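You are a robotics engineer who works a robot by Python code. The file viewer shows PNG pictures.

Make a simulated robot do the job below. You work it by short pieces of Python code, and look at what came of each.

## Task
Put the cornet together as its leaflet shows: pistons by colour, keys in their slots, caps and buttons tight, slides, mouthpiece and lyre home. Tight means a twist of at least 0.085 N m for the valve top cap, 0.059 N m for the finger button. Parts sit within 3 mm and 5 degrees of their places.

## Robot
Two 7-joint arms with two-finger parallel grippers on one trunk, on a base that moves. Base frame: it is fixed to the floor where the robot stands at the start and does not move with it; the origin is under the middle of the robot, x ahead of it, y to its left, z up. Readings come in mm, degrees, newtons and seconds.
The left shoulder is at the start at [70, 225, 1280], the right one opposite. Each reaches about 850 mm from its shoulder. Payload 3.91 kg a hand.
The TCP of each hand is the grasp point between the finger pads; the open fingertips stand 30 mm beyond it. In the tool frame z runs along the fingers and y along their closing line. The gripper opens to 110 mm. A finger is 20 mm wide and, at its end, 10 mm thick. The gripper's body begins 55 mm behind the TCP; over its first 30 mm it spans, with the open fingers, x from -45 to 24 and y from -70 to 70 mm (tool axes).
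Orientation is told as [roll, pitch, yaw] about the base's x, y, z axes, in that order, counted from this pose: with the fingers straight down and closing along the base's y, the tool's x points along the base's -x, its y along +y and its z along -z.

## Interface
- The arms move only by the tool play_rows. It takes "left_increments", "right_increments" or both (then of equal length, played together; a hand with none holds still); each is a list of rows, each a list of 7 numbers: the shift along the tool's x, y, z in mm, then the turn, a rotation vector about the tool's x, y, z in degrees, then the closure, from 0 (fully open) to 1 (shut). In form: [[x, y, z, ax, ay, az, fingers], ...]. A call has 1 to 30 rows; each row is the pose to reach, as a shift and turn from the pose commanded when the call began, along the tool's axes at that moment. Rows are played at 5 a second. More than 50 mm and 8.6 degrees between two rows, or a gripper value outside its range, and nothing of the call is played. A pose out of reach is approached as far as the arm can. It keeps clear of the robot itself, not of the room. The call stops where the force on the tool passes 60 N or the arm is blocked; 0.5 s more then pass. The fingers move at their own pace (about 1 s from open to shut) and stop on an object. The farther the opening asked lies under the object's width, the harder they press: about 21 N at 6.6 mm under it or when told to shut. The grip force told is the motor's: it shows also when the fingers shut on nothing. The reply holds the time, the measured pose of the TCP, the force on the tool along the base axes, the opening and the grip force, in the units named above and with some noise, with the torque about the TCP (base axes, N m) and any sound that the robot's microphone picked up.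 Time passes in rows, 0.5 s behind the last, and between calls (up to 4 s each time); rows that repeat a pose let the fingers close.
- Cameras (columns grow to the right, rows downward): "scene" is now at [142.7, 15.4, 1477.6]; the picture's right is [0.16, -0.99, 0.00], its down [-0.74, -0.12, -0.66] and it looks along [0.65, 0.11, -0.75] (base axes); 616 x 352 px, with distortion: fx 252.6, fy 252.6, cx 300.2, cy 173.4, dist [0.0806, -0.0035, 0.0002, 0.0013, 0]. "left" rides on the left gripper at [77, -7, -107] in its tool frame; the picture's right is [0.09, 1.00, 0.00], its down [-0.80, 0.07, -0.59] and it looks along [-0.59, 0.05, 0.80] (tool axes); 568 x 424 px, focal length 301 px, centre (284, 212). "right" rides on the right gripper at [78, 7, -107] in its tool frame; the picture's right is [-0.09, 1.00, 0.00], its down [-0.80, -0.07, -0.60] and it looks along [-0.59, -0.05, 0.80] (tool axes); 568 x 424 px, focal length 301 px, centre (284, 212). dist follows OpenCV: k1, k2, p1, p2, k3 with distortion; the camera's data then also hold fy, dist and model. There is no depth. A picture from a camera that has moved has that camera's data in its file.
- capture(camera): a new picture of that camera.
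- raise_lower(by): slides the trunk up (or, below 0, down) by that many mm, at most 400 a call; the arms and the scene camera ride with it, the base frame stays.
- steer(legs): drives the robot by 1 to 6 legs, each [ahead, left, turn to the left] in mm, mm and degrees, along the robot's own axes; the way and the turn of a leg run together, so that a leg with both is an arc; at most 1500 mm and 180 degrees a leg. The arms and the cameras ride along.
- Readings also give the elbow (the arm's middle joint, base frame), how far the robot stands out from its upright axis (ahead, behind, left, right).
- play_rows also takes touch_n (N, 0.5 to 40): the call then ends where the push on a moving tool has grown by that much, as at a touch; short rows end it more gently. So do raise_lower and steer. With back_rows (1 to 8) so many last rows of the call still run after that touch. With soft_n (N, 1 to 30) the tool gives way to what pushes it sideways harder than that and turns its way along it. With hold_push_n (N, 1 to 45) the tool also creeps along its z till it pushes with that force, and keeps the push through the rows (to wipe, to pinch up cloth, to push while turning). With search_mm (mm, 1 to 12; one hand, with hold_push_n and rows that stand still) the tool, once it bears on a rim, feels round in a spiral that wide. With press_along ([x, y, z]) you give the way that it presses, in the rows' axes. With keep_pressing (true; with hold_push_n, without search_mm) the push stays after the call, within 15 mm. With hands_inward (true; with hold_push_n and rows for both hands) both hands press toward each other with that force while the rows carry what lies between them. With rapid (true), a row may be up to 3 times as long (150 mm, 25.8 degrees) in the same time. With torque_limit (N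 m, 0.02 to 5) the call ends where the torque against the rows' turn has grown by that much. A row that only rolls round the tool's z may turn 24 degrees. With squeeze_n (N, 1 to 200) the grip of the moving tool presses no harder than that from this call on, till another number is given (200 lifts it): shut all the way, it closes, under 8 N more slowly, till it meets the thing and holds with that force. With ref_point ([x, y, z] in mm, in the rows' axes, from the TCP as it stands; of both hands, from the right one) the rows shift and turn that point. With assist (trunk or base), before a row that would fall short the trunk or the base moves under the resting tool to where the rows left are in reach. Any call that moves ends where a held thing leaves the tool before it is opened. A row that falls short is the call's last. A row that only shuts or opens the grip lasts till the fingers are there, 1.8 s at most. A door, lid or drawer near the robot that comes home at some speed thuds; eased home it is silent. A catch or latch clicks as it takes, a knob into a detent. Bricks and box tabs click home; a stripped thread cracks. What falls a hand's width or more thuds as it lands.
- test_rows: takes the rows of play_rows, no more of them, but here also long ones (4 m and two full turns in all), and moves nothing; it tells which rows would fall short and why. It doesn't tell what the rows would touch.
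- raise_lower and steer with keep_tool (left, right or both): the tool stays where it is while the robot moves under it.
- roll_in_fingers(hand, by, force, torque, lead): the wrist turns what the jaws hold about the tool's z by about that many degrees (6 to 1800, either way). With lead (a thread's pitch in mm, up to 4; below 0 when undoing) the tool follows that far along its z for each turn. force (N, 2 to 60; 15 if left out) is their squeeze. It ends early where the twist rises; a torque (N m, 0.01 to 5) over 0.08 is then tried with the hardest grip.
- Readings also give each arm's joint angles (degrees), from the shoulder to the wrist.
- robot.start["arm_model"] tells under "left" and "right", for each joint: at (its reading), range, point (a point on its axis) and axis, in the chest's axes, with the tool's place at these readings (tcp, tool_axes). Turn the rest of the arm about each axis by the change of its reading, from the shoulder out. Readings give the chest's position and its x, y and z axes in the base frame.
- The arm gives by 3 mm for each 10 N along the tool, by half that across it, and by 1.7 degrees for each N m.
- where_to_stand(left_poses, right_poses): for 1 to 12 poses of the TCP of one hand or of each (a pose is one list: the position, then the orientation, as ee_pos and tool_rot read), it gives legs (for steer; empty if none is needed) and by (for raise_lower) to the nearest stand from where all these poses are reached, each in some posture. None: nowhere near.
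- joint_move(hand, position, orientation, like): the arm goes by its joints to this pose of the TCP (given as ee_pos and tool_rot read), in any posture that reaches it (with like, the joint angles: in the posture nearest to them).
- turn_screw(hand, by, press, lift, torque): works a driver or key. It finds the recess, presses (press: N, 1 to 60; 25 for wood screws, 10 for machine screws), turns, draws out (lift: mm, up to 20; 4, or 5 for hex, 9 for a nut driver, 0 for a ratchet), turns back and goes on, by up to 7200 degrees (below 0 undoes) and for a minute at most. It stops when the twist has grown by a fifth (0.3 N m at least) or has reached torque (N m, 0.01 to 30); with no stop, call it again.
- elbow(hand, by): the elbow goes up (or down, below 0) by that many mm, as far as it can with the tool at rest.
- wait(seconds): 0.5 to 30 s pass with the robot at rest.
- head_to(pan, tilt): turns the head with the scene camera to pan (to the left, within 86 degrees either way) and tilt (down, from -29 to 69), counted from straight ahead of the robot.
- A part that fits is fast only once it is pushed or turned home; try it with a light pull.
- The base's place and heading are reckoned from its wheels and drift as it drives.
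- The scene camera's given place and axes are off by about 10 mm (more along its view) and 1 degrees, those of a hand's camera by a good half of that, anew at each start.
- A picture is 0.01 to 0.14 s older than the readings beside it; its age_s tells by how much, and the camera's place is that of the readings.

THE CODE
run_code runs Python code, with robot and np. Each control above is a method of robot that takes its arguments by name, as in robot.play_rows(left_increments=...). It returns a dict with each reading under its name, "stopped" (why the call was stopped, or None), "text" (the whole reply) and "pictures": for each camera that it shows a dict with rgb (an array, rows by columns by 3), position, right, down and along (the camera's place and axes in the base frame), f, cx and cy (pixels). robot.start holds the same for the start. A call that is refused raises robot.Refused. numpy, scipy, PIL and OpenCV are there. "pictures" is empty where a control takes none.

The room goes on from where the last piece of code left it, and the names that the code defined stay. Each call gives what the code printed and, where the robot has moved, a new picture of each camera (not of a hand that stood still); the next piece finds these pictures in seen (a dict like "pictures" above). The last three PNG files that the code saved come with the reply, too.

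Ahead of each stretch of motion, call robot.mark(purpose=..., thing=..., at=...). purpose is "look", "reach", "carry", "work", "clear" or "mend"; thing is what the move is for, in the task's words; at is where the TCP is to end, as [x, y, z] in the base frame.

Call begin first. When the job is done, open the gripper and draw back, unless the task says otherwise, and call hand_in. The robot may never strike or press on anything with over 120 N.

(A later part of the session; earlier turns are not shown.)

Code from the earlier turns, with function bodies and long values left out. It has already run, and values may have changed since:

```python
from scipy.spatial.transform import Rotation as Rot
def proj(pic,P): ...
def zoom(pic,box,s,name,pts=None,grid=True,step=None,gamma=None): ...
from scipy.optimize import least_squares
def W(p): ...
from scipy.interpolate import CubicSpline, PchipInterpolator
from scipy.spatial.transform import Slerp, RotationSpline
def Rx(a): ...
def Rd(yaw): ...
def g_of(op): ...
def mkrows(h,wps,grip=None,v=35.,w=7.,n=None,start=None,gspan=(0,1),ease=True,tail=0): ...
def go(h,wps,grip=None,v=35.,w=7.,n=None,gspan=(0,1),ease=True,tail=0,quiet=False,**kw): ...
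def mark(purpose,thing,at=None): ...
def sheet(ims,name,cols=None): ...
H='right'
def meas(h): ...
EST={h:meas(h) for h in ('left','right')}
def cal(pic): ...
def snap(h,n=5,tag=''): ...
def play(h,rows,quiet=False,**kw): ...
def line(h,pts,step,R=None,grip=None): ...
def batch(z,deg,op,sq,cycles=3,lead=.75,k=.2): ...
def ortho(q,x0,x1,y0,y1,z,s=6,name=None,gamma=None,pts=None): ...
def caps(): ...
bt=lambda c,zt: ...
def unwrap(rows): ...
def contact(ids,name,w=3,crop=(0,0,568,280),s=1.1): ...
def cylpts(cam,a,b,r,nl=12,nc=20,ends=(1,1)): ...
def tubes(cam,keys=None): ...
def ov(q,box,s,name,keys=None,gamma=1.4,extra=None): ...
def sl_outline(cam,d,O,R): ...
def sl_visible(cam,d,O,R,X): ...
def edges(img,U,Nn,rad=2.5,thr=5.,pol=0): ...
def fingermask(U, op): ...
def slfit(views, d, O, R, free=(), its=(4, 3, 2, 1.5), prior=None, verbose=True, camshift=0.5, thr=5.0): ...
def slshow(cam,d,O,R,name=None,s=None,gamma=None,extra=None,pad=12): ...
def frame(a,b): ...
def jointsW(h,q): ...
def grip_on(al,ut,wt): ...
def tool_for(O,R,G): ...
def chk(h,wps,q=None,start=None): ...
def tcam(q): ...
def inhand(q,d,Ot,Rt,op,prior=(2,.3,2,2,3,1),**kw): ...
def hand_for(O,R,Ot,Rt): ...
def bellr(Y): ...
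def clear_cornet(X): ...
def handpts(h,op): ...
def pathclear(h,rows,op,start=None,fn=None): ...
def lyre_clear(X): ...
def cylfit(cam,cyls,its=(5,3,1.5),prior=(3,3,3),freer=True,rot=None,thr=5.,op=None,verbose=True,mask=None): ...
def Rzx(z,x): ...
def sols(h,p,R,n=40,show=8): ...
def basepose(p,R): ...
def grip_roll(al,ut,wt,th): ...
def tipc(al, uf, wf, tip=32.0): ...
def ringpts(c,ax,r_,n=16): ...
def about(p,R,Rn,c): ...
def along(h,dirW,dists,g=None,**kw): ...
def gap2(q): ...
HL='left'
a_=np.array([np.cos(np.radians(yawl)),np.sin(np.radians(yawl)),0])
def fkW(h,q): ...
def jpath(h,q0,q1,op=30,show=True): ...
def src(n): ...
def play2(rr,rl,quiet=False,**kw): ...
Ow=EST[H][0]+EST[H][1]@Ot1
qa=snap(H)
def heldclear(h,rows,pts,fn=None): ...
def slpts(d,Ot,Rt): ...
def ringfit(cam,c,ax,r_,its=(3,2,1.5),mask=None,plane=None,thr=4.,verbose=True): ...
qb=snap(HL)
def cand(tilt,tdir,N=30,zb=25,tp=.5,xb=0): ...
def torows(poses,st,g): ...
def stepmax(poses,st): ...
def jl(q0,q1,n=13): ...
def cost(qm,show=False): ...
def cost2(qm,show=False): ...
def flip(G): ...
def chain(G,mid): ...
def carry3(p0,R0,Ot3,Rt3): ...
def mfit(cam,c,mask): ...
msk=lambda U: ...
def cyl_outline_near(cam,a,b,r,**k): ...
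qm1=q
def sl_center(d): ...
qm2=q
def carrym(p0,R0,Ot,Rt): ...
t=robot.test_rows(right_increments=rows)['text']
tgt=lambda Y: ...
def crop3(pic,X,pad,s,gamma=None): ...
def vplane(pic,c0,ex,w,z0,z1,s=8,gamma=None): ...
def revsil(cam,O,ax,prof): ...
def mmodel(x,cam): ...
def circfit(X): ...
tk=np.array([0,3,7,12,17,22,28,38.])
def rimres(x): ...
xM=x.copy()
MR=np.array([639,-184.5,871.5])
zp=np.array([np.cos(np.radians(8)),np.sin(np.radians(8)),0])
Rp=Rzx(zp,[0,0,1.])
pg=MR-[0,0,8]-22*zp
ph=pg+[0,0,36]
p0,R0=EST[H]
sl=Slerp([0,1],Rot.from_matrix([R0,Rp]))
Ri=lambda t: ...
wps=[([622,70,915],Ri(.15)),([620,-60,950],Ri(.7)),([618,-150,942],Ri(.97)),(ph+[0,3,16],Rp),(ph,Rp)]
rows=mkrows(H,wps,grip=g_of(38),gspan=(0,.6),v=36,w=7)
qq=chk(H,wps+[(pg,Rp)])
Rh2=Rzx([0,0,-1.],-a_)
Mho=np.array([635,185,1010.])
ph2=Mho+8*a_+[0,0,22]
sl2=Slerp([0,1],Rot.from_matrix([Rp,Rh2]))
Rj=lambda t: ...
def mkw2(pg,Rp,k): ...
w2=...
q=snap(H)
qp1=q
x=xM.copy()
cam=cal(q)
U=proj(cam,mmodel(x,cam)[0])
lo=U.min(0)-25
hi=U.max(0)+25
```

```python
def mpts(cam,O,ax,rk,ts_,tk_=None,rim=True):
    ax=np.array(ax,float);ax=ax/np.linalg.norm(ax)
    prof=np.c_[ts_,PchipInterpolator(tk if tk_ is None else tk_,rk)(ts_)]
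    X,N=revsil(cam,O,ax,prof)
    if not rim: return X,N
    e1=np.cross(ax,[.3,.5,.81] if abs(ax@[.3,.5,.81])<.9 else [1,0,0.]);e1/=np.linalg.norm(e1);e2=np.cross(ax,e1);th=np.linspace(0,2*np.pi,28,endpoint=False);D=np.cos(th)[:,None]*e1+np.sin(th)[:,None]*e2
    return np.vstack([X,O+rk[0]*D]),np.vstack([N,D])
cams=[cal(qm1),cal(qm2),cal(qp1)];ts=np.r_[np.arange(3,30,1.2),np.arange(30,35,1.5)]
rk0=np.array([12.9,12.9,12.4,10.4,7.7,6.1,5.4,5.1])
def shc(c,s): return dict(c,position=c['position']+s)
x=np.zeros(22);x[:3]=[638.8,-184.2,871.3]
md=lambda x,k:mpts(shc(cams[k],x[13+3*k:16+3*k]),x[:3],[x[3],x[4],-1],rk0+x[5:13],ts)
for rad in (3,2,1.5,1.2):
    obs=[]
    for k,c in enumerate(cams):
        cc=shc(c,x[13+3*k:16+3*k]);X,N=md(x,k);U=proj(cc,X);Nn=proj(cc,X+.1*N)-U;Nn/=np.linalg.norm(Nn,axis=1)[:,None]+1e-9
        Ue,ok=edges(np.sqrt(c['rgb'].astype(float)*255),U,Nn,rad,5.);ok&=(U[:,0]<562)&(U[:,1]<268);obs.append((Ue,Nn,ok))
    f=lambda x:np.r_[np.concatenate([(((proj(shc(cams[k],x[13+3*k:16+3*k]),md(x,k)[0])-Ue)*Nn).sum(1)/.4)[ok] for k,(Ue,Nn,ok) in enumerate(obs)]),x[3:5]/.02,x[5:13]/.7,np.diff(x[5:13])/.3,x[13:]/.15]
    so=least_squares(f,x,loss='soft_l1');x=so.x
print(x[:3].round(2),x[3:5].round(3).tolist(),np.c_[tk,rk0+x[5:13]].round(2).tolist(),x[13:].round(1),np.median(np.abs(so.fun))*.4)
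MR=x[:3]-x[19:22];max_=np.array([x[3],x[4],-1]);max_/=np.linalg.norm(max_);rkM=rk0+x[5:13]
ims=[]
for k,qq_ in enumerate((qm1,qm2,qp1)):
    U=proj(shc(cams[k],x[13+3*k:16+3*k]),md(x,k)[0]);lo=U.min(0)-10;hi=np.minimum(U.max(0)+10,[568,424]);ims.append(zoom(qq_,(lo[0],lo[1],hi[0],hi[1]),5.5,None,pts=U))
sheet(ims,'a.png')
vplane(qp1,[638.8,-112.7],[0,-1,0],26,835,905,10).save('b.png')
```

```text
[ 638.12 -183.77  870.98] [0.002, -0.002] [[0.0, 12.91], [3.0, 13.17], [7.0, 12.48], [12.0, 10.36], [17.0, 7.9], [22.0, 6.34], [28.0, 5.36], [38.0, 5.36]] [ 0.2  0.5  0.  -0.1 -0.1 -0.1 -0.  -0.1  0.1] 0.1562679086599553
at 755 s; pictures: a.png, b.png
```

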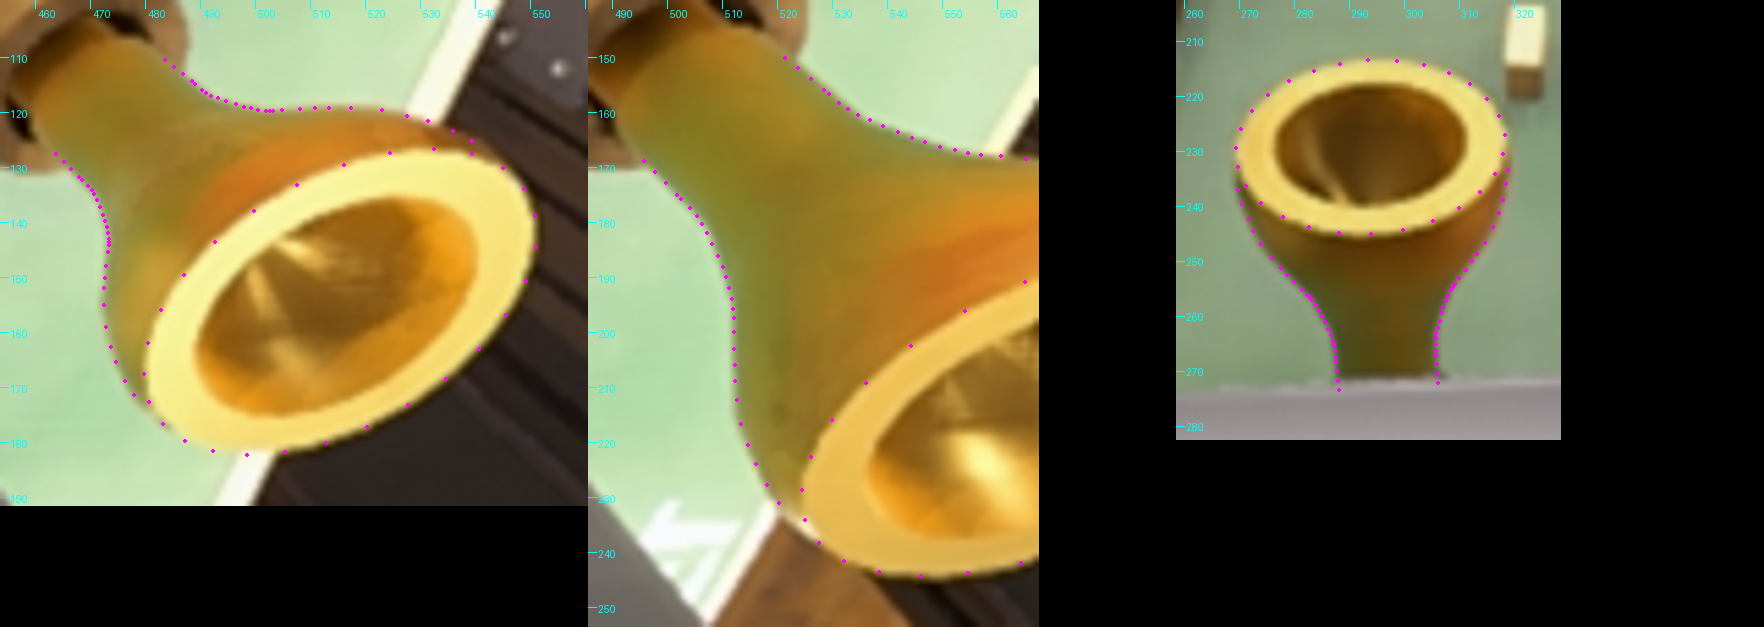

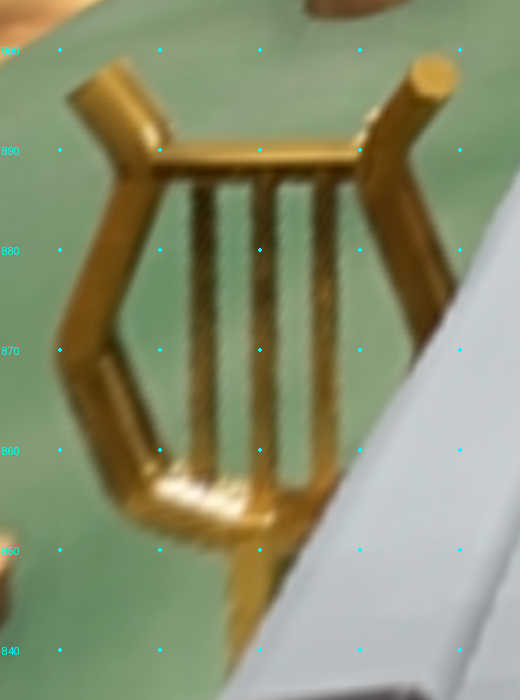

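```python
pg=MR-[0,0,7.5]-22*zp
mark('reach','mouthpiece',pg)
r=go(H,[(pg,Rp)],v=9,touch_n=3)
assert not r.get('stopped')
r=play(H,[[0,0,0,0,0,0,1.0]],squeeze_n=200)
q=snap(H);qp2=q
def mfit2(views,O,ax,ts_,rk,tk_=None,prior=(1.5,1.5,1.5,.02,.02),its=(3,2,1.5),rim=True):
    O=np.array(O,float);ax=np.array(ax,float);e1=np.cross(ax,[.3,.5,.81]);e1/=np.linalg.norm(e1);e2=np.cross(ax,e1);x=np.zeros(5)
    md=lambda x,c:mpts(c,O+x[:3],ax+x[3]*e1+x[4]*e2,rk,ts_,tk_,rim)
    for rad in its:
        obs=[]
        for c,mk in views:
            X,N=md(x,c);U=proj(c,X);Nn=proj(c,X+.1*N)-U;Nn/=np.linalg.norm(Nn,axis=1)[:,None]+1e-9
            Ue,ok=edges(np.sqrt(c['rgb'].astype(float)*255),U,Nn,rad,5.);ok&=(U[:,0]<562)&(U[:,1]<266)
            if mk is not None: ok&=~mk(U)
            obs.append((Ue,Nn,ok))
        f=lambda x:np.r_[np.concatenate([(((proj(c,md(x,c)[0])-Ue)*Nn).sum(1)/.4)[ok] for (c,mk),(Ue,Nn,ok) in zip(views,obs)]),2*x/np.array(prior)]
        so=least_squares(f,x,loss='cauchy',f_scale=1.5);x=so.x
    a=ax+x[3]*e1+x[4]*e2;a/=np.linalg.norm(a)
    print('O',(O+x[:3]).round(2),'ax',a.round(3).tolist(),'n',[int(o[2].sum()) for o in obs],'med %.2f'%(np.median(np.abs(so.fun))*.4))
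    return O+x[:3],a
def mshow(cam,O,ax,ts_,rk,tk_=None,s=6,pad=15,gamma=None,extra=None):
    X=mpts(cam,O,ax,rk,ts_,tk_)[0]
    if extra is not None: X=np.vstack([X,extra])
    U=proj(cam,X);lo=np.maximum(U.min(0)-pad,0);hi=np.minimum(U.max(0)+pad,[568,424])
    return zoom(cam,(lo[0],lo[1],hi[0],hi[1]),min(s,700/max(hi-lo)),None,pts=U,gamma=gamma)
p,R=EST[H];Omt=R.T@(MR-p);amt=R.T@np.array([0,0,-1.]);print(Omt)
Omt,amt=mfit2([(tcam(q),lambda U:fingermask(U,r['right_opening']))],Omt,amt,ts,rkM)
mshow(tcam(q),Omt,amt,ts,rkM,pad=25).save('a.png')
w2=mkw2(p,R,(20,[695,-170,928],[755,-112,950],[722,-28,990]))
rr=mkrows(H,w2,v=32,w=7.5);print(len(rr));pathclear(H,rr,26);pathclear(H,rr,26,fn=lyre_clear)
mp=Omt+np.outer(np.linspace(0,63,8),amt);heldclear(H,rr,mp)
def lyre_only(X): return np.linalg.norm(np.maximum(np.abs(np.atleast_2d(X)-[639,-113,855])-[4,21,45],0),axis=1)
heldclear(H,rr,mp,fn=lyre_only);pathclear(H,rr,26,fn=lyre_only)
Rl=Rzx(a_,np.cross([0,0,1.],a_));p0,R0=EST[HL];sl=Slerp([0,1],Rot.from_matrix([R0,Rl]));Ri=lambda t: sl(t).as_matrix()
wl=[([729,492,901],R0),([686,505,952],Ri(.28)),([624,400,1002],Ri(.72)),(Mho-78*a_,Rl)]
rl=mkrows(HL,wl,grip=g_of(37),n=len(rr),gspan=(.3,.8));pathclear(HL,rl,25)
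print(robot.test_rows(right_increments=rr,left_increments=rl)['text'])
```

```text
right t=756.6 p=[ 616.7 -186.8  863.2] (meas-pred [ 1.6 -0.2 -0.6]) rpy=[ 75.4  90.  -96.6] F=[0.3 0.  0. ] T=[-0.012, -0.008, -0.01] open=38.4 gf=0.0 q=[ -34   60  -45   96   69   22 -123]
right t=757.4 p=[ 617.  -186.8  863. ] (meas-pred [ 1.   0.1 -1. ]) rpy=[  45.8   90.  -126.1] F=[-0.7  0.  -0.3] T=[0.003, 0.02, 0.0] open=25.1 gf=20.9 q=[ -34   60  -45   96   69   22 -123]
[ 7.91 -0.08 21.36]
O [ 7.77 -0.09 21.94] ax [-1.0, 0.01, 0.014] n [57] med 0.08
31
{'body': (34.7, 0), 'motor': (13.8, 0), 'cam': (102.8, 18), 'wrist': (10.9, 0), 'fing': (34.5, 23)}
{'body': (30.3, 6), 'motor': (28.0, 7), 'cam': (119.7, 0), 'wrist': (78.4, 7), 'fing': (0.0, 0)}
[3.5, 20.7, 39.8, 46.1, 50.4, 53.9, 58.0, 62.9, 67.9, 73.3, 79.4, 86.6, 95.2, 104.7, 116.5, 127.9, 109.2, 92.1, 76.7, 64.1, 55.3, 51.0, 51.2, 55.7, 63.7, 70.0, 72.9, 75.6, 85.7, 94.9, 98.3]
[49.6, 49.6, 49.7, 48.5, 49.9, 55.3, 61.8, 64.7, 67.9, 71.2, 73.6, 74.6, 73.4, 71.2, 68.7, 67.9, 71.4, 79.7, 88.0, 96.6, 105.5, 114.9, 124.8, 135.4, 147.3, 161.0, 178.6, 201.4, 223.4, 237.5, 242.3]
{'body': (30.3, 6), 'motor': (28.0, 7), 'cam': (127.1, 5), 'wrist': (78.4, 7), 'fing': (22.4, 4)}
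{'body': (61.9, 0), 'motor': (40.9, 0), 'cam': (63.0, 30), 'wrist': (38.3, 0), 'fing': (13.7, 0)}
Traceback (most recent call last):
  File "code266", line 38, in <module>
    print(robot.test_rows(right_increments=rr,left_increments=rl)['text'])
          ~~~~~~~~~~~~~~~^^^^^^^^^^^^^^^^^^^^^^^^^^^^^^^^^^^^^^^^
Refused: the rows must be a list of 1 to 30 entries
at 757 s; pictures: scene, right, a.png
```

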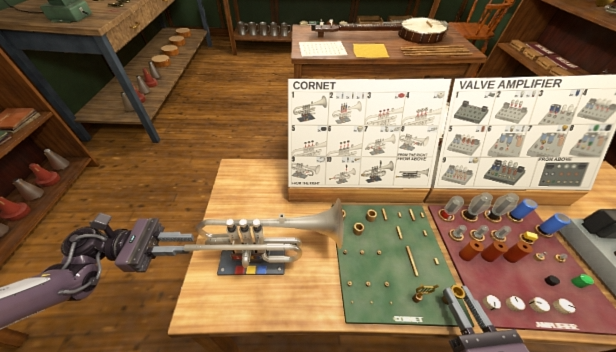

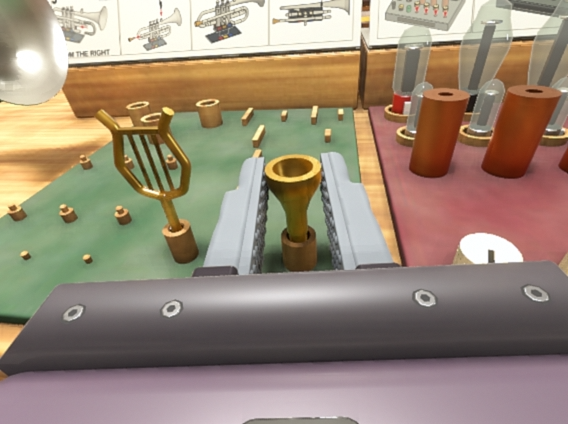

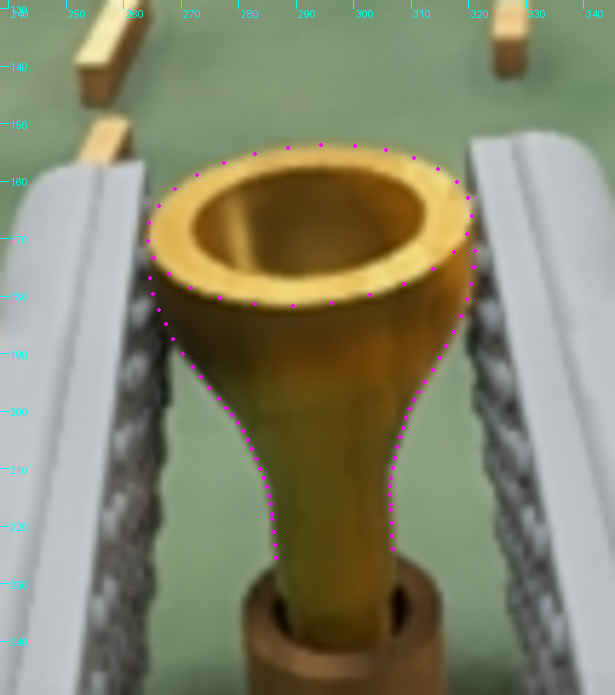

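```python
rr=mkrows(H,w2,n=30);rl=mkrows(HL,wl,grip=g_of(37),n=len(rr),gspan=(.3,.8));print(len(rr),len(rl))
t=robot.test_rows(right_increments=rr,left_increments=rl)['text'];print(t);assert 'every row' in t
mark('carry','mouthpiece',ph2)
r=play2(rr,rl)
qa=snap(H);qb=snap(HL);qp3=(qa,qb)
p,R=EST[H]
tk2=np.r_[tk[:-1],38,62.];rk2=np.r_[rkM[:-1],5.3,4.6];ts2=np.r_[np.arange(3,30,1.5),np.arange(30,62,2.5)]
Omt2,amt2=mfit2([(tcam(qa),lambda U:fingermask(U,r['right_opening']))],Omt,amt,ts2,rk2,tk2,prior=(1,.5,1,.05,.05))
Ow=p+R@Omt2;aw=R@amt2;print(Ow,aw)
sheet([mshow(tcam(qa),Omt2,amt2,ts2,rk2,tk2,pad=25),mshow(cal(qb),Ow,aw,ts2,rk2,tk2,s=8,pad=25)],'a.png')
```

```text
30 30
right hand would fall short: row 25, 26, 27, 28, 29, 30 (row 25: joint 1, 2 at its end (1 is at the shoulder); short by 7.0 mm and 2.0 degrees; another posture of the arm reaches the last pose; with assist the robot looks for a place from which the rows are in reach)
Traceback (most recent call last):
  File "code267", line 2, in <module>
    t=robot.test_rows(right_increments=rr,left_increments=rl)['text'];print(t);assert 'every row' in t
                                                                                      ^^^^^^^^^^^^^^^^
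AssertionError
at 757 s; pictures: scene
```

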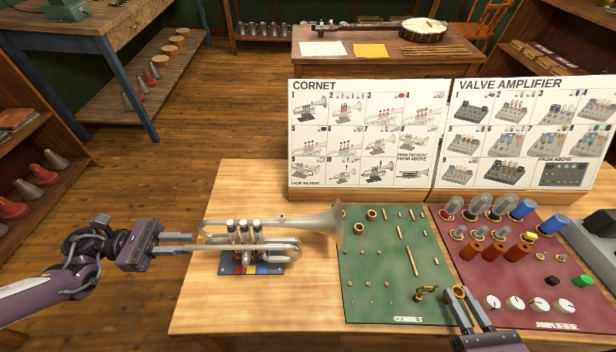

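```python
p,R=EST[H]
def mkw3(yd,vias):
    Rdn=Rzx([0,0,-1.],[np.cos(np.radians(yd)),np.sin(np.radians(yd)),0])
    s1=Slerp([0,1],Rot.from_matrix([R,Rdn]));s2=Slerp([0,1],Rot.from_matrix([Rdn,Rh2]))
    f=lambda t:(s1(t) if t<=1 else s2(t-1)).as_matrix()
    return [(p+[0,0,42],R)]+[(np.array(v,float),f(t)) for v,t in vias]+[(ph2,Rh2)]
cands={
 'A':(20,[([720,-185,935],.12),([800,-120,950],.5),([770,-30,985],1.0),([680,70,1030],1.7)]),
 'B':(30,[([700,-170,955],.1),([770,-70,960],.45),([740,0,1010],1.0),([670,80,1035],1.7)]),
 'C':(30,[([640,-160,965],.03),([690,-50,965],.25),([720,10,1020],.7),([690,70,1040],1.3),([655,130,1036],1.8)]),
 'D':(40,[([640,-160,965],.0),([665,-30,975],.15),([690,60,1030],.5),([690,110,1045],1.0),([655,150,1036],1.7)]),
 'E':(20,[([730,-190,930],.2),([810,-150,930],.65),([780,-60,960],1.05),([690,50,1025],1.7)]),
}
for k,(yd,v) in cands.items():
    w=mkw3(yd,v);rr=mkrows(H,w,n=30)
    if len(rr)>30: print(k,'too many',len(rr));continue
    print(k,robot.test_rows(right_increments=rr)['text'][:140]);pathclear(H,rr[2:],26);pathclear(H,rr,26,fn=lyre_only);heldclear(H,rr,mp,fn=lambda X:np.minimum(lyre_only(X),clear_cornet(X)))
    qq=chk(H,w)
```

```text
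A every row is in reach
{'body': (60.0, 14), 'motor': (56.5, 0), 'cam': (112.4, 16), 'wrist': (54.8, 0), 'fing': (26.3, 21)}
{'body': (15.8, 4), 'motor': (32.2, 4), 'cam': (123.0, 4), 'wrist': (52.0, 5), 'fing': (25.8, 1)}
[5.0, 25.7, 44.7, 56.0, 63.3, 67.7, 70.7, 73.6, 77.2, 82.2, 89.2, 97.9, 108.0, 107.1, 103.2, 102.4, 89.2, 76.5, 65.1, 54.3, 44.6, 38.8, 39.0, 45.6, 57.0, 67.1, 72.4, 83.1, 94.1, 98.3]
[ 617. -187.  905.] [  46.   90. -126.] q [ -38.   68.  -44.  105.   72.   17. -125.] err 0.1 worst 0.1
       [[294, -332, 1166], [355, -206, 917], [429, -213, 905]]
[ 720. -185.  935.] [   6.   79. -165.] q [ -28.   80.  -38.  114.   51.   -3. -122.] err 0.0 worst 0.0
       [[343, -353, 1211], [463, -229, 983], [536, -215, 971]]
[ 800. -120.  950.] [   4.   45. -163.] q [   4.   70.  -24.  118.  -31.  -32. -100.] err 0.1 worst 0.1
       [[386, -340, 1169], [629, -195, 1126], [668, -147, 1084]]
[770. -30. 985.] [   0.   -0. -160.] q [  95.   43. -102.   99.  -81.    3.  -54.] err 0.0 worst 0.2
       [[593, -250, 1294], [767, -28, 1250], [770, -30, 1175]]
[ 680.   70. 1030.] [   0.    0. -101.] q [ 104.   33. -102.  118.  -81.    8.  -85.] err 0.0 worst 0.0
       [[616, -207, 1335], [669, 71, 1294], [680, 70, 1220]]
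[ 637.  177. 1032.] [  0.   0. -75.] q [104.  12. -99. 114. -79.  10. -94.] err 0.0 worst 0.0
       [[649, -106, 1345], [624, 175, 1296], [637, 177, 1222]]
B every row is in reach
{'body': (68.6, 11), 'motor': (57.6, 0), 'cam': (121.8, 15), 'wrist': (55.6, 0), 'fing': (30.3, 17)}
{'body': (36.8, 4), 'motor': (26.2, 5), 'cam': (132.9, 0), 'wrist': (58.4, 6), 'fing': (25.6, 2)}
[4.3, 23.1, 46.2, 51.4, 69.4, 83.3, 87.6, 88.3, 89.8, 92.5, 97.5, 103.4, 99.8, 91.3, 83.5, 75.7, 67.5, 58.0, 49.3, 43.3, 40.8, 42.3, 47.7, 56.1, 66.2, 73.4, 76.2, 84.8, 94.5, 98.3]
[ 617. -187.  905.] [  46.   90. -126.] q [ -38.   68.  -44.  105.   72.   17. -125.] err 0.1 worst 0.1
       [[294, -332, 1166], [355, -206, 917], [429, -213, 905]]
[ 700. -170.  955.] [  10.   81. -160.] q [ -32.   83.  -39.  119.   58.   -3. -125.] err 0.0 worst 0.0
       [[347, -356, 1225], [442, -217, 994], [515, -202, 985]]
[770. -70. 960.] [   7.   49. -157.] q [  -2.   71.  -26.  127.  -19.  -37. -109.] err 0.1 worst 0.1
       [[374, -340, 1168], [589, -160, 1114], [629, -105, 1083]]
[ 740.    0. 1010.] [   0.    0. -150.] q [ 101.   41. -104.  108.  -81.    6.  -54.] err 0.0 worst 0.2
       [[595, -243, 1317], [733, 3, 1275], [740, 0, 1200]]
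[ 670.   80. 1035.] [  0.   0. -97.] q [ 105.   31. -102.  119.  -81.   10.  -85.] err 0.0 worst 0.0
       [[618, -199, 1342], [658, 81, 1299], [670, 80, 1225]]
[ 637.  177. 1032.] [  0.   0. -75.] q [105.  12. -99. 114. -78.  11. -94.] err 0.0 worst 0.0
       [[648, -105, 1348], [624, 175, 1296], [637, 177, 1222]]
C every row is in reach
{'body': (78.9, 0), 'motor': (58.0, 0), 'cam': (150.7, 9), 'wrist': (55.4, 0), 'fing': (26.4, 13)}
{'body': (58.5, 6), 'motor': (41.4, 6), 'cam': (132.8, 0), 'wrist': (86.6, 7), 'fing': (25.4, 2)}
[3.5, 20.5, 47.4, 39.2, 29.5, 28.3, 38.3, 54.3, 65.8, 74.1, 81.1, 72.8, 65.7, 59.3, 51.9, 45.1, 41.3, 41.5, 45.2, 50.9, 57.2, 64.3, 70.3, 75.1, 78.1, 78.9, 81.9, 89.1, 95.8, 98.3]
[ 617. -187.  905.] [  46.   90. -126.] q [ -38.   68.  -44.  105.   72.   17. -125.] err 0.1 worst 0.1
       [[294, -332, 1166], [355, -206, 917], [429, -213, 905]]
[ 640. -160.  965.] [  11.   87. -160.] q [ -40.   80.  -43.  121.   72.    7. -130.] err 0.2 worst 0.2
       [[328, -353, 1214], [378, -193, 983], [452, -188, 974]]
[690. -50. 965.] [   9.   67. -159.] q [ -25.   72.  -39.  135.   41.  -25. -145.] err 0.0 worst 0.0
       [[329, -341, 1173], [451, -119, 1040], [518, -86, 1037]]
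[ 720.   10. 1020.] [   4.   27. -154.] q [ 72.  57. -73. 131. -81. -29. -47.] err 0.1 worst 2.4
       [[533, -301, 1225], [638, -37, 1260], [637, -14, 1189]]
[ 690.   70. 1040.] [   0.    0. -128.] q [ 106.   32. -102.  116.  -81.   10.  -59.] err 0.0 worst 0.3
       [[615, -204, 1344], [676, 72, 1304], [690, 70, 1230]]
[ 655.  130. 1036.] [  0.   0. -90.] q [ 107.   21. -102.  117.  -78.   11.  -85.] err 0.2 worst 0.2
       [[636, -152, 1354], [640, 129, 1300], [655, 130, 1226]]
[ 637.  177. 1032.] [  0.   0. -75.] q [ 106.   12. -101.  114.  -76.   12.  -93.] err 0.1 worst 0.1
       [[646, -104, 1357], [622, 174, 1295], [637, 177, 1222]]
D right hand would fall short: row 11, 12, 13, 14, 15, 16, 17, 18, 19, 20, 21, 22, 23, 24, 25, 26, 27, 28, 29, 30 (row 11: joint 4 at its end 
{'body': (83.0, 0), 'motor': (62.0, 0), 'cam': (151.7, 22), 'wrist': (59.1, 0), 'fing': (29.3, 8)}
{'body': (63.2, 6), 'motor': (48.4, 6), 'cam': (132.9, 0), 'wrist': (98.4, 6), 'fing': (25.6, 2)}
[4.0, 22.3, 48.6, 36.9, 28.4, 28.7, 35.9, 62.7, 78.9, 58.0, 45.0, 41.0, 42.9, 47.1, 52.4, 57.8, 63.1, 67.9, 72.5, 76.8, 79.9, 82.5, 84.7, 85.9, 86.4, 87.4, 90.0, 94.0, 97.2, 98.3]
[ 617. -187.  905.] [  46.   90. -126.] q [ -38.   68.  -44.  105.   72.   17. -125.] err 0.1 worst 0.1
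       [[294, -332, 1166], [355, -206, 917], [429, -213, 905]]
[ 640. -160.  965.] [  46.   90. -126.] q [ -39.   77.  -43.  119.   73.    9. -130.] err 0.1 worst 0.1
       [[319, -349, 1202], [377, -188, 973], [452, -187, 965]]
[665. -30. 975.] [  14.   76. -154.] q [ -28.   64.  -45.  135.   52.  -12. -158.] err 0.0 worst 0.0
       [[305, -324, 1143], [412, -88, 1022], [484, -67, 1019]]
[ 690.   60. 1030.] [   9.   45. -149.] q [  -9.   -1.   -2.  141.  -81.  -80. -121.] err 4.4 worst 28.2
       [[333, -53, 977], [558, -53, 1153], [565, 21, 1162]]
[ 690.  110. 1045.] [  -0.   -0. -140.] q [  -6.  -20.  -13.  128.  -44. -112. -169.] err 80.3 worst 80.3
       [[350, 47, 995], [598, 44, 1137], [633, 90, 1186]]
[ 655.  150. 1036.] [  0.   0. -94.] q [ -11.  -20.  -21.  125.  -79. -112. -169.] err 110.0 worst 110.0
       [[324, 50, 998], [580, 82, 1121], [571, 147, 1157]]
[ 637.  177. 1032.] [  0.   0. -75.] q [ -10.  -20.  -28.  120.  -81. -112. -169.] err 128.9 worst 128.9
       [[332, 52, 998], [581, 124, 1118], [560, 187, 1152]]
E every row is in reach
{'body': (58.2, 15), 'motor': (55.3, 0), 'cam': (101.4, 16), 'wrist': (54.0, 0), 'fing': (28.2, 21)}
{'body': (19.1, 4), 'motor': (37.8, 4), 'cam': (125.7, 4), 'wrist': (57.6, 5), 'fing': (25.8, 1)}
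[4.8, 25.3, 43.0, 52.4, 58.5, 60.5, 60.4, 61.1, 62.6, 65.0, 68.2, 72.2, 79.5, 90.8, 104.6, 97.4, 94.6, 95.3, 87.6, 75.3, 63.2, 51.4, 43.8, 42.8, 50.3, 62.4, 69.2, 81.4, 93.7, 98.3]
[ 617. -187.  905.] [  46.   90. -126.] q [ -38.   68.  -44.  105.   72.   17. -125.] err 0.1 worst 0.1
       [[294, -332, 1166], [355, -206, 917], [429, -213, 905]]
[ 730. -190.  930.] [   5.   72. -165.] q [ -27.   85.  -36.  115.   44.   -8. -117.] err 0.0 worst 0.0
       [[358, -358, 1237], [483, -242, 1007], [552, -220, 989]]
[ 810. -150.  930.] [   3.   31. -163.] q [ 17.  62. -24. 106. -57. -30. -97.] err 0.0 worst 0.2
       [[421, -322, 1141], [686, -215, 1146], [713, -171, 1092]]
[780. -60. 960.] [   0.    0. -156.] q [ 90.  46. -99.  95. -81.  -1. -65.] err 0.0 worst 0.1
       [[583, -262, 1271], [781, -61, 1225], [780, -60, 1150]]
[ 690.   50. 1025.] [   0.    0. -101.] q [ 103.   36. -103.  117.  -81.    8.  -89.] err 0.0 worst 0.1
       [[608, -222, 1331], [680, 52, 1289], [690, 50, 1215]]
[ 637.  177. 1032.] [  0.   0. -75.] q [104.  12. -99. 114. -80.  10. -94.] err 0.0 worst 0.0
       [[650, -106, 1343], [624, 175, 1296], [637, 177, 1222]]
at 757 s; pictures: scene
```

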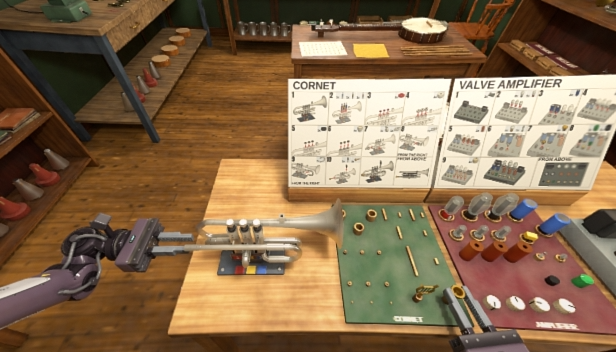

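```python
w=mkw3(30,[([705,-174,958],.1),([782,-88,965],.47),([748,-18,1018],1.0),([668,75,1040],1.7)])
rr=mkrows(H,w,n=30);rl=mkrows(HL,wl,grip=g_of(37),n=len(rr),gspan=(.3,.8));print(len(rr),len(rl))
pathclear(H,rr[2:],26);pathclear(H,rr,26,fn=lyre_only)
t=robot.test_rows(right_increments=rr,left_increments=rl)['text'];print(t);assert 'every row' in t
mark('carry','mouthpiece',ph2)
r=play2(rr,rl)
qa=snap(H);qb=snap(HL);qp3=(qa,qb)
p,R=EST[H]
tk2=np.r_[tk[:-1],38,62.];rk2=np.r_[rkM[:-1],5.3,4.6];ts2=np.r_[np.arange(3,30,1.5),np.arange(30,62,2.5)]
Omt2,amt2=mfit2([(tcam(qa),lambda U:fingermask(U,r['right_opening']))],Omt,amt,ts2,rk2,tk2,prior=(1,.5,1,.05,.05))
Ow=p+R@Omt2;aw=R@amt2;print(Ow,aw)
sheet([mshow(tcam(qa),Omt2,amt2,ts2,rk2,tk2,pad=25),mshow(cal(qb),Ow,aw,ts2,rk2,tk2,s=8,pad=25)],'a.png')
```

```text
30 30
{'body': (78.7, 0), 'motor': (57.8, 0), 'cam': (133.3, 16), 'wrist': (55.8, 0), 'fing': (40.4, 21)}
{'body': (38.0, 4), 'motor': (31.6, 5), 'cam': (132.9, 0), 'wrist': (62.8, 6), 'fing': (25.7, 2)}
every row is in reach
right t=764.8 p=[ 637.5  177.9 1032.9] (meas-pred [0.8 1.1 1.7]) rpy=[  0.    0.1 -75. ] F=[-0.2  0.3 -0.7] T=[-0.003, -0.02, 0.0] open=25.1 gf=20.8 q=[ 116   11 -109  117  -66   16  -89]
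left t=764.8 p=[ 614.9  259.6 1009.2] (meas-pred [ 0.1 -1.4 -1.4]) rpy=[  90.     0.  -165.1] F=[0.6 0.1 0.7] T=[-0.028, 0.015, 0.02] open=36.7 gf=0.0 q=[ 35  80 -92 126  15  35 -47]
O [ 7.41  0.04 22.84] ax [-1.0, 0.013, 0.011] n [66] med 0.31
[ 635.62  185.07 1010.1 ] [ 0.27 -0.96 -0.01]
at 765 s; pictures: scene, right, left, a.png
```

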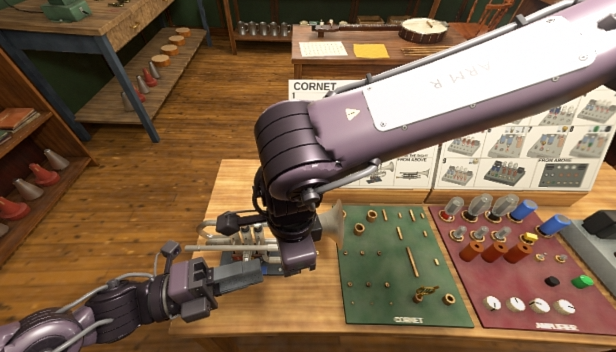

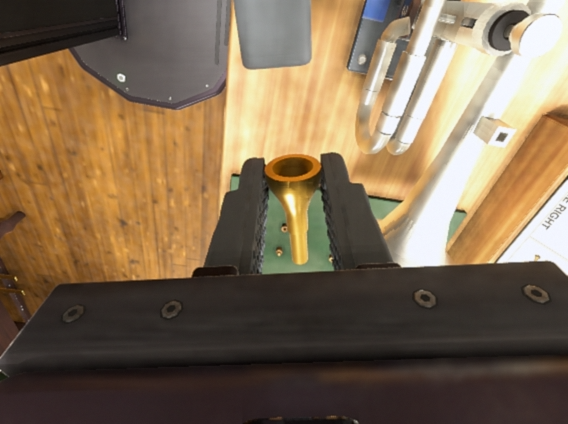

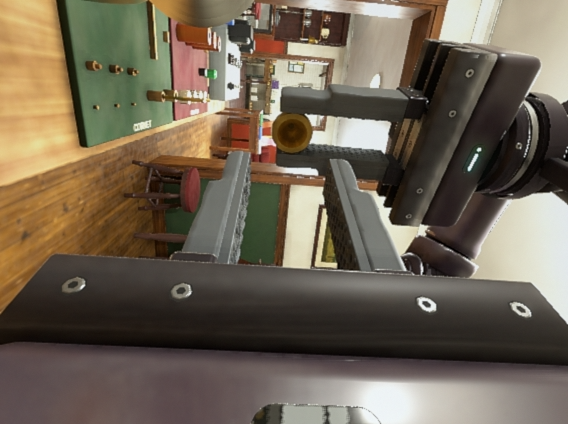

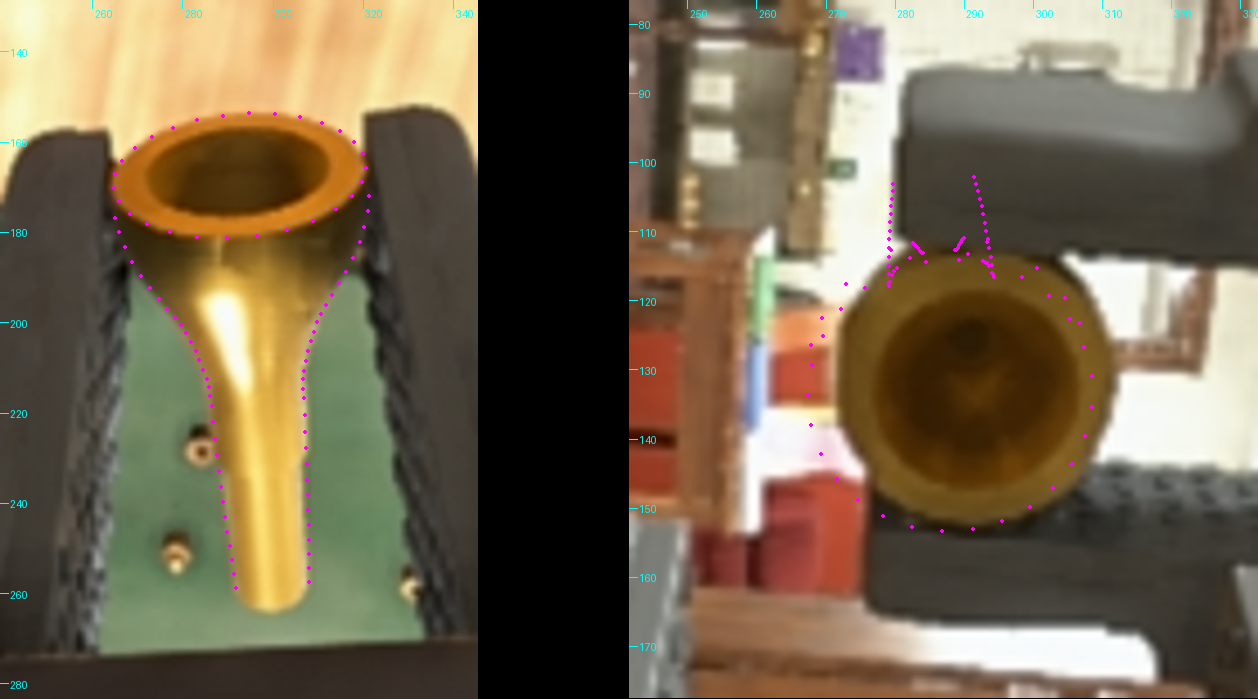

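```python
pL,RL=EST[HL]
Oml=RL.T@(Ow-pL);print(Oml)
cl,Xc=ringfit(tcam(qb),Oml+[0,2.4,0],[0,0,1.],12.95,its=(3,1.5,1))
cl2,Xc2=ringfit(tcam(qb),Oml+[0,2.4,0],[0,0,1.],9.2,its=(3,1.5,1))
op=r['left_opening']
tips=np.array([pL+RL@[x,y,z] for x in (-10,10) for y in (op/2,op/2+8) for z in (32,20,8)])
sheet([zoom(qb,(262,105,322,160),9,None,pts=proj(tcam(qb),np.vstack([Xc,Xc2])),gamma=.7),zoom(qa,(225,0,325,85),7,None,pts=proj(cal(qa),tips))],'a.png')
print(meas(H)[0],EST[H][0],meas(HL)[0],EST[HL][0])
```

```text
[ 0.85  0.87 77.35]
ring [ 1.71  3.19 77.35] r 12.73 n 31 med 0.18
ring [ 1.76  3.16 77.35] r 9.23 n 36 med 0.08
[ 637.84  178.35 1033.67] [ 637.5   177.86 1032.92] [ 614.94  258.98 1008.64] [ 614.88  259.59 1009.25]
at 765 s; pictures: a.png
```

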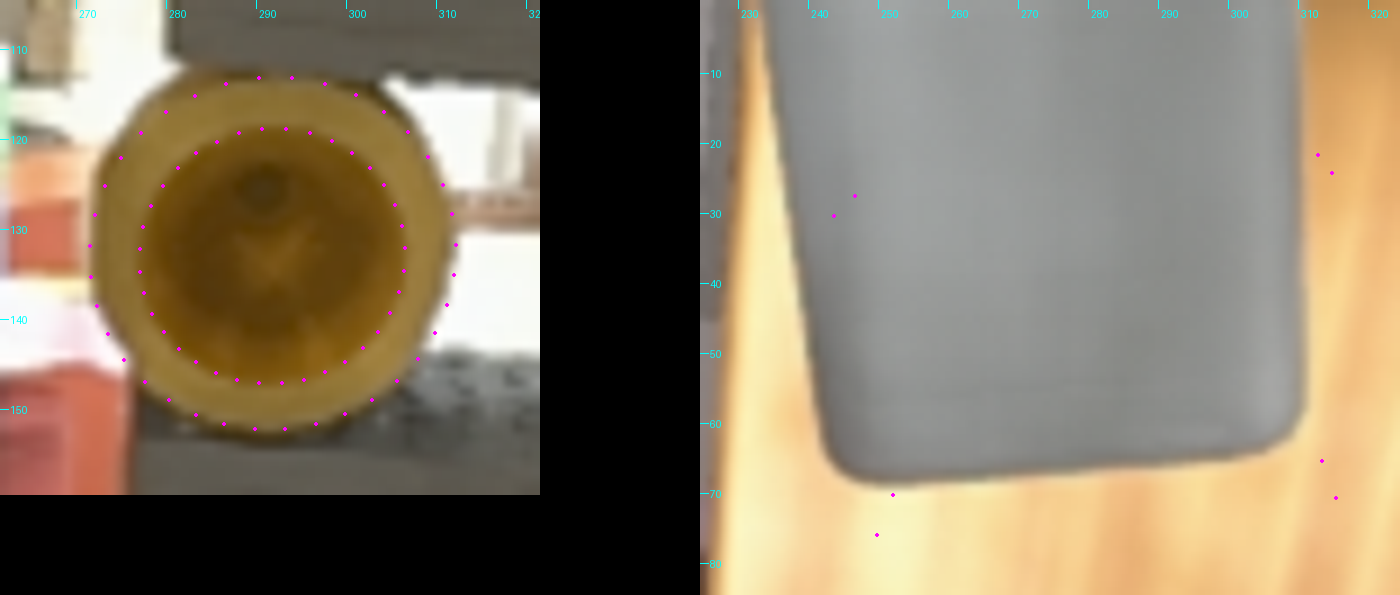

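```python
rimW=pL+RL@[2.2,3.15,76.3]
aw2=np.array([aw[0],aw[1],0]);aw2/=np.linalg.norm(aw2)
Rl2=Rzx(aw2,np.cross([0,0,1.],aw2))
pl_=rimW-20*aw2
mark('reach','mouthpiece (left hand takes the rim)',pl_)
rows=line(HL,[pl_-30*aw2,pl_-8*aw2,pl_],[9,7.5,4],R=Rl2)
r=play(HL,rows,touch_n=3)
qa=snap(H);qb=snap(HL);qp4=(qa,qb)
cl,Xc=ringfit(tcam(qb),[0,0,20],[0,0,1.],9.2,its=(4,2,1))
sheet([zoom(qb,(235,120,345,220),6,None,pts=proj(tcam(qb),Xc),gamma=.7),zoom(qa,(235,120,345,220),6,None)],'a.png')
```

```text
left t=767.5 p=[ 631.   205.6 1012.5] (meas-pred [-1.  -0.3  0.4]) rpy=[  90.    -0.  -164.3] F=[-0.3  0.1 -0.4] T=[0.003, 0.02, 0.01] open=36.7 gf=0.1 q=[ 36  71 -90 126  14  25 -47]
ring [ 0.82  0.33 20.  ] r 9.13 n 36 med 0.09
at 767 s; pictures: scene, left, a.png
```

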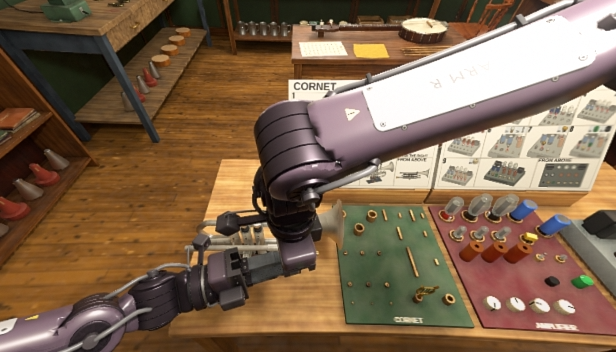

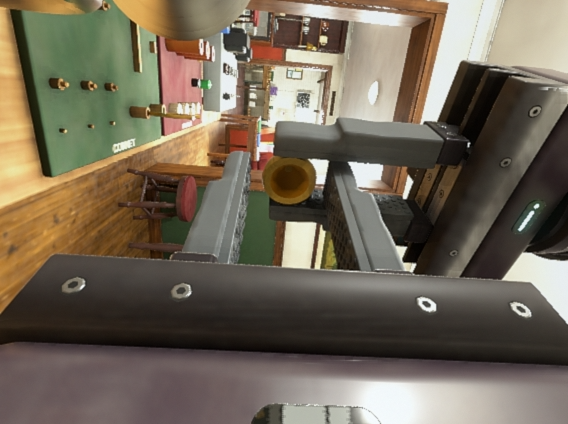

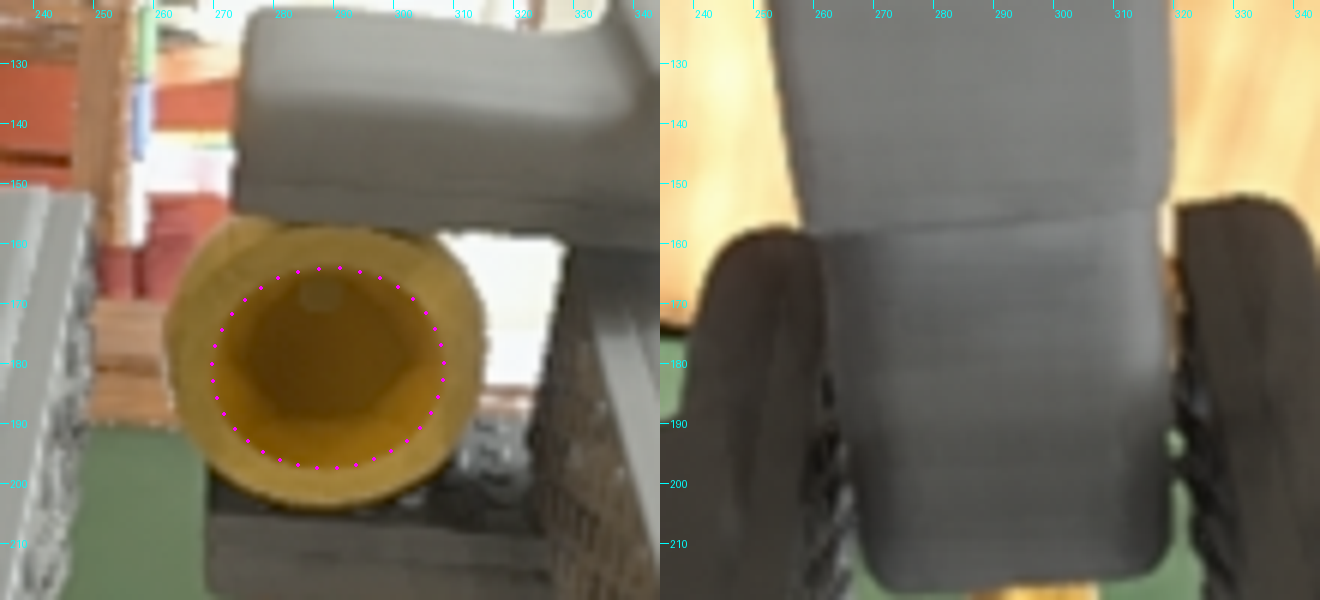

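```python
r=play(HL,[[0,0.3,0,0,0,0,1.0]],squeeze_n=200)
print(W(r['right_ft_force']))
assert 22<r['left_opening']<28
mark('clear','mouthpiece (right hand lets go)',EST[H][0])
r=play(H,[[0,0,0,0,0,0,g_of(36)]])
qa=snap(H);qb=snap(HL);qp5=(qa,qb)
pL,RL=EST[HL];p,R=EST[H]
cl,Xc=ringfit(tcam(qb),[0.8,0,20],[0,0,1.],9.2,its=(3,2,1))
Oa,aa=mfit2([(tcam(qa),lambda U:U[:,1]<222)],Omt2,amt2,ts2,rk2,tk2,prior=(.3,.7,.3,.03,.03),rim=False)
print('axis in left tool',RL.T@R@aa,'rim',RL.T@(p+R@Oa-pL))
sheet([zoom(qb,(235,90,345,220),5,None,pts=proj(tcam(qb),Xc),gamma=.7),mshow(tcam(qa),Oa,aa,ts2,rk2,tk2,pad=25)],'a.png')
LY=np.array([638.8,-113.2,0])
for yaw in (270,90):
    Ry_=Rd(yaw);print(yaw)
    sols(H,LY+[0,0,885],Ry_,n=30,show=3)
for yaw in (180,0): sols(H,[765.7,201.9,1045],Rd(yaw),n=30,show=3)
```

```text
left t=768.2 p=[ 631.1  205.7 1012.7] (meas-pred [ 0.5  0.4 -0.3]) rpy=[  90.1   -0.1 -164.3] F=[-0.4  0.5  0.9] T=[-0.043, -0.013, 0.0] open=25.0 gf=20.7 q=[ 36  71 -90 126  14  25 -47]
[ 0.4   0.54 -0.5 ]
right t=769.7 p=[ 637.5  177.7 1033.3] (meas-pred [ 0.1 -0.5  1.5]) rpy=[  0.    0.2 -75.1] F=[ 0.7  0.5 -0.3] T=[-0.01, 0.002, 0.03] open=36.4 gf=0.0 q=[ 116   11 -109  117  -66   16  -89]
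ring [ 0.19 -0.08 20.  ] r 9.16 n 35 med 0.16
O [ 7.43 -0.   22.87] ax [-0.999, 0.012, 0.049] n [20] med 0.29
axis in left tool [-0.   -0.05  1.  ] rim [-1.32 -2.26 21.17]
270
[ 639. -113.  885.] 9
   margin 7 [-17, 2, 6, 124, 11, -108, 74] [[293, -69, 985], [570, -93, 1052], [639, -113, 1075]]
   margin 5 [109, 60, -142, 122, -54, -9, -126] [[519, -312, 1317], [648, -120, 1149], [639, -113, 1075]]
   margin 4 [-62, 128, 25, 122, -45, -6, -122] [[540, -290, 1351], [645, -117, 1150], [639, -113, 1075]]
90
[ 639. -113.  885.] 13
   margin 20 [92, 67, -120, 120, -64, -13, 50] [[495, -328, 1272], [652, -124, 1148], [639, -113, 1075]]
   margin 19 [91, 67, -119, 120, -65, -14, 50] [[494, -329, 1270], [652, -124, 1148], [639, -113, 1075]]
   margin 10 [66, 70, -91, 119, -74, -18, 47] [[474, -333, 1229], [656, -129, 1146], [639, -113, 1075]]
[ 766.  202. 1045.] 7
   margin 19 [115, 1, -117, 86, -65, 27, -5] [[636, -46, 1399], [731, 205, 1302], [765, 202, 1235]]
   margin 17 [125, -4, -130, 90, -48, 36, 5] [[611, -22, 1441], [722, 198, 1296], [765, 202, 1235]]
   margin 15 [113, 2, -114, 85, -69, 25, -7] [[641, -50, 1389], [734, 206, 1303], [766, 202, 1235]]
[ 766.  202. 1045.] 11
   margin 3 [131, -8, -136, 91, -36, 39, -169] [[595, -4, 1459], [719, 193, 1293], [766, 202, 1235]]
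   margin 3 [130, -8, -136, 91, -36, 39, -169] [[595, -4, 1459], [719, 193, 1293], [766, 202, 1235]]
   margin 3 [130, -8, -136, 91, -37, 39, -169] [[596, -5, 1458], [719, 193, 1293], [766, 202, 1235]]
at 770 s; pictures: scene, right, left, a.png
```

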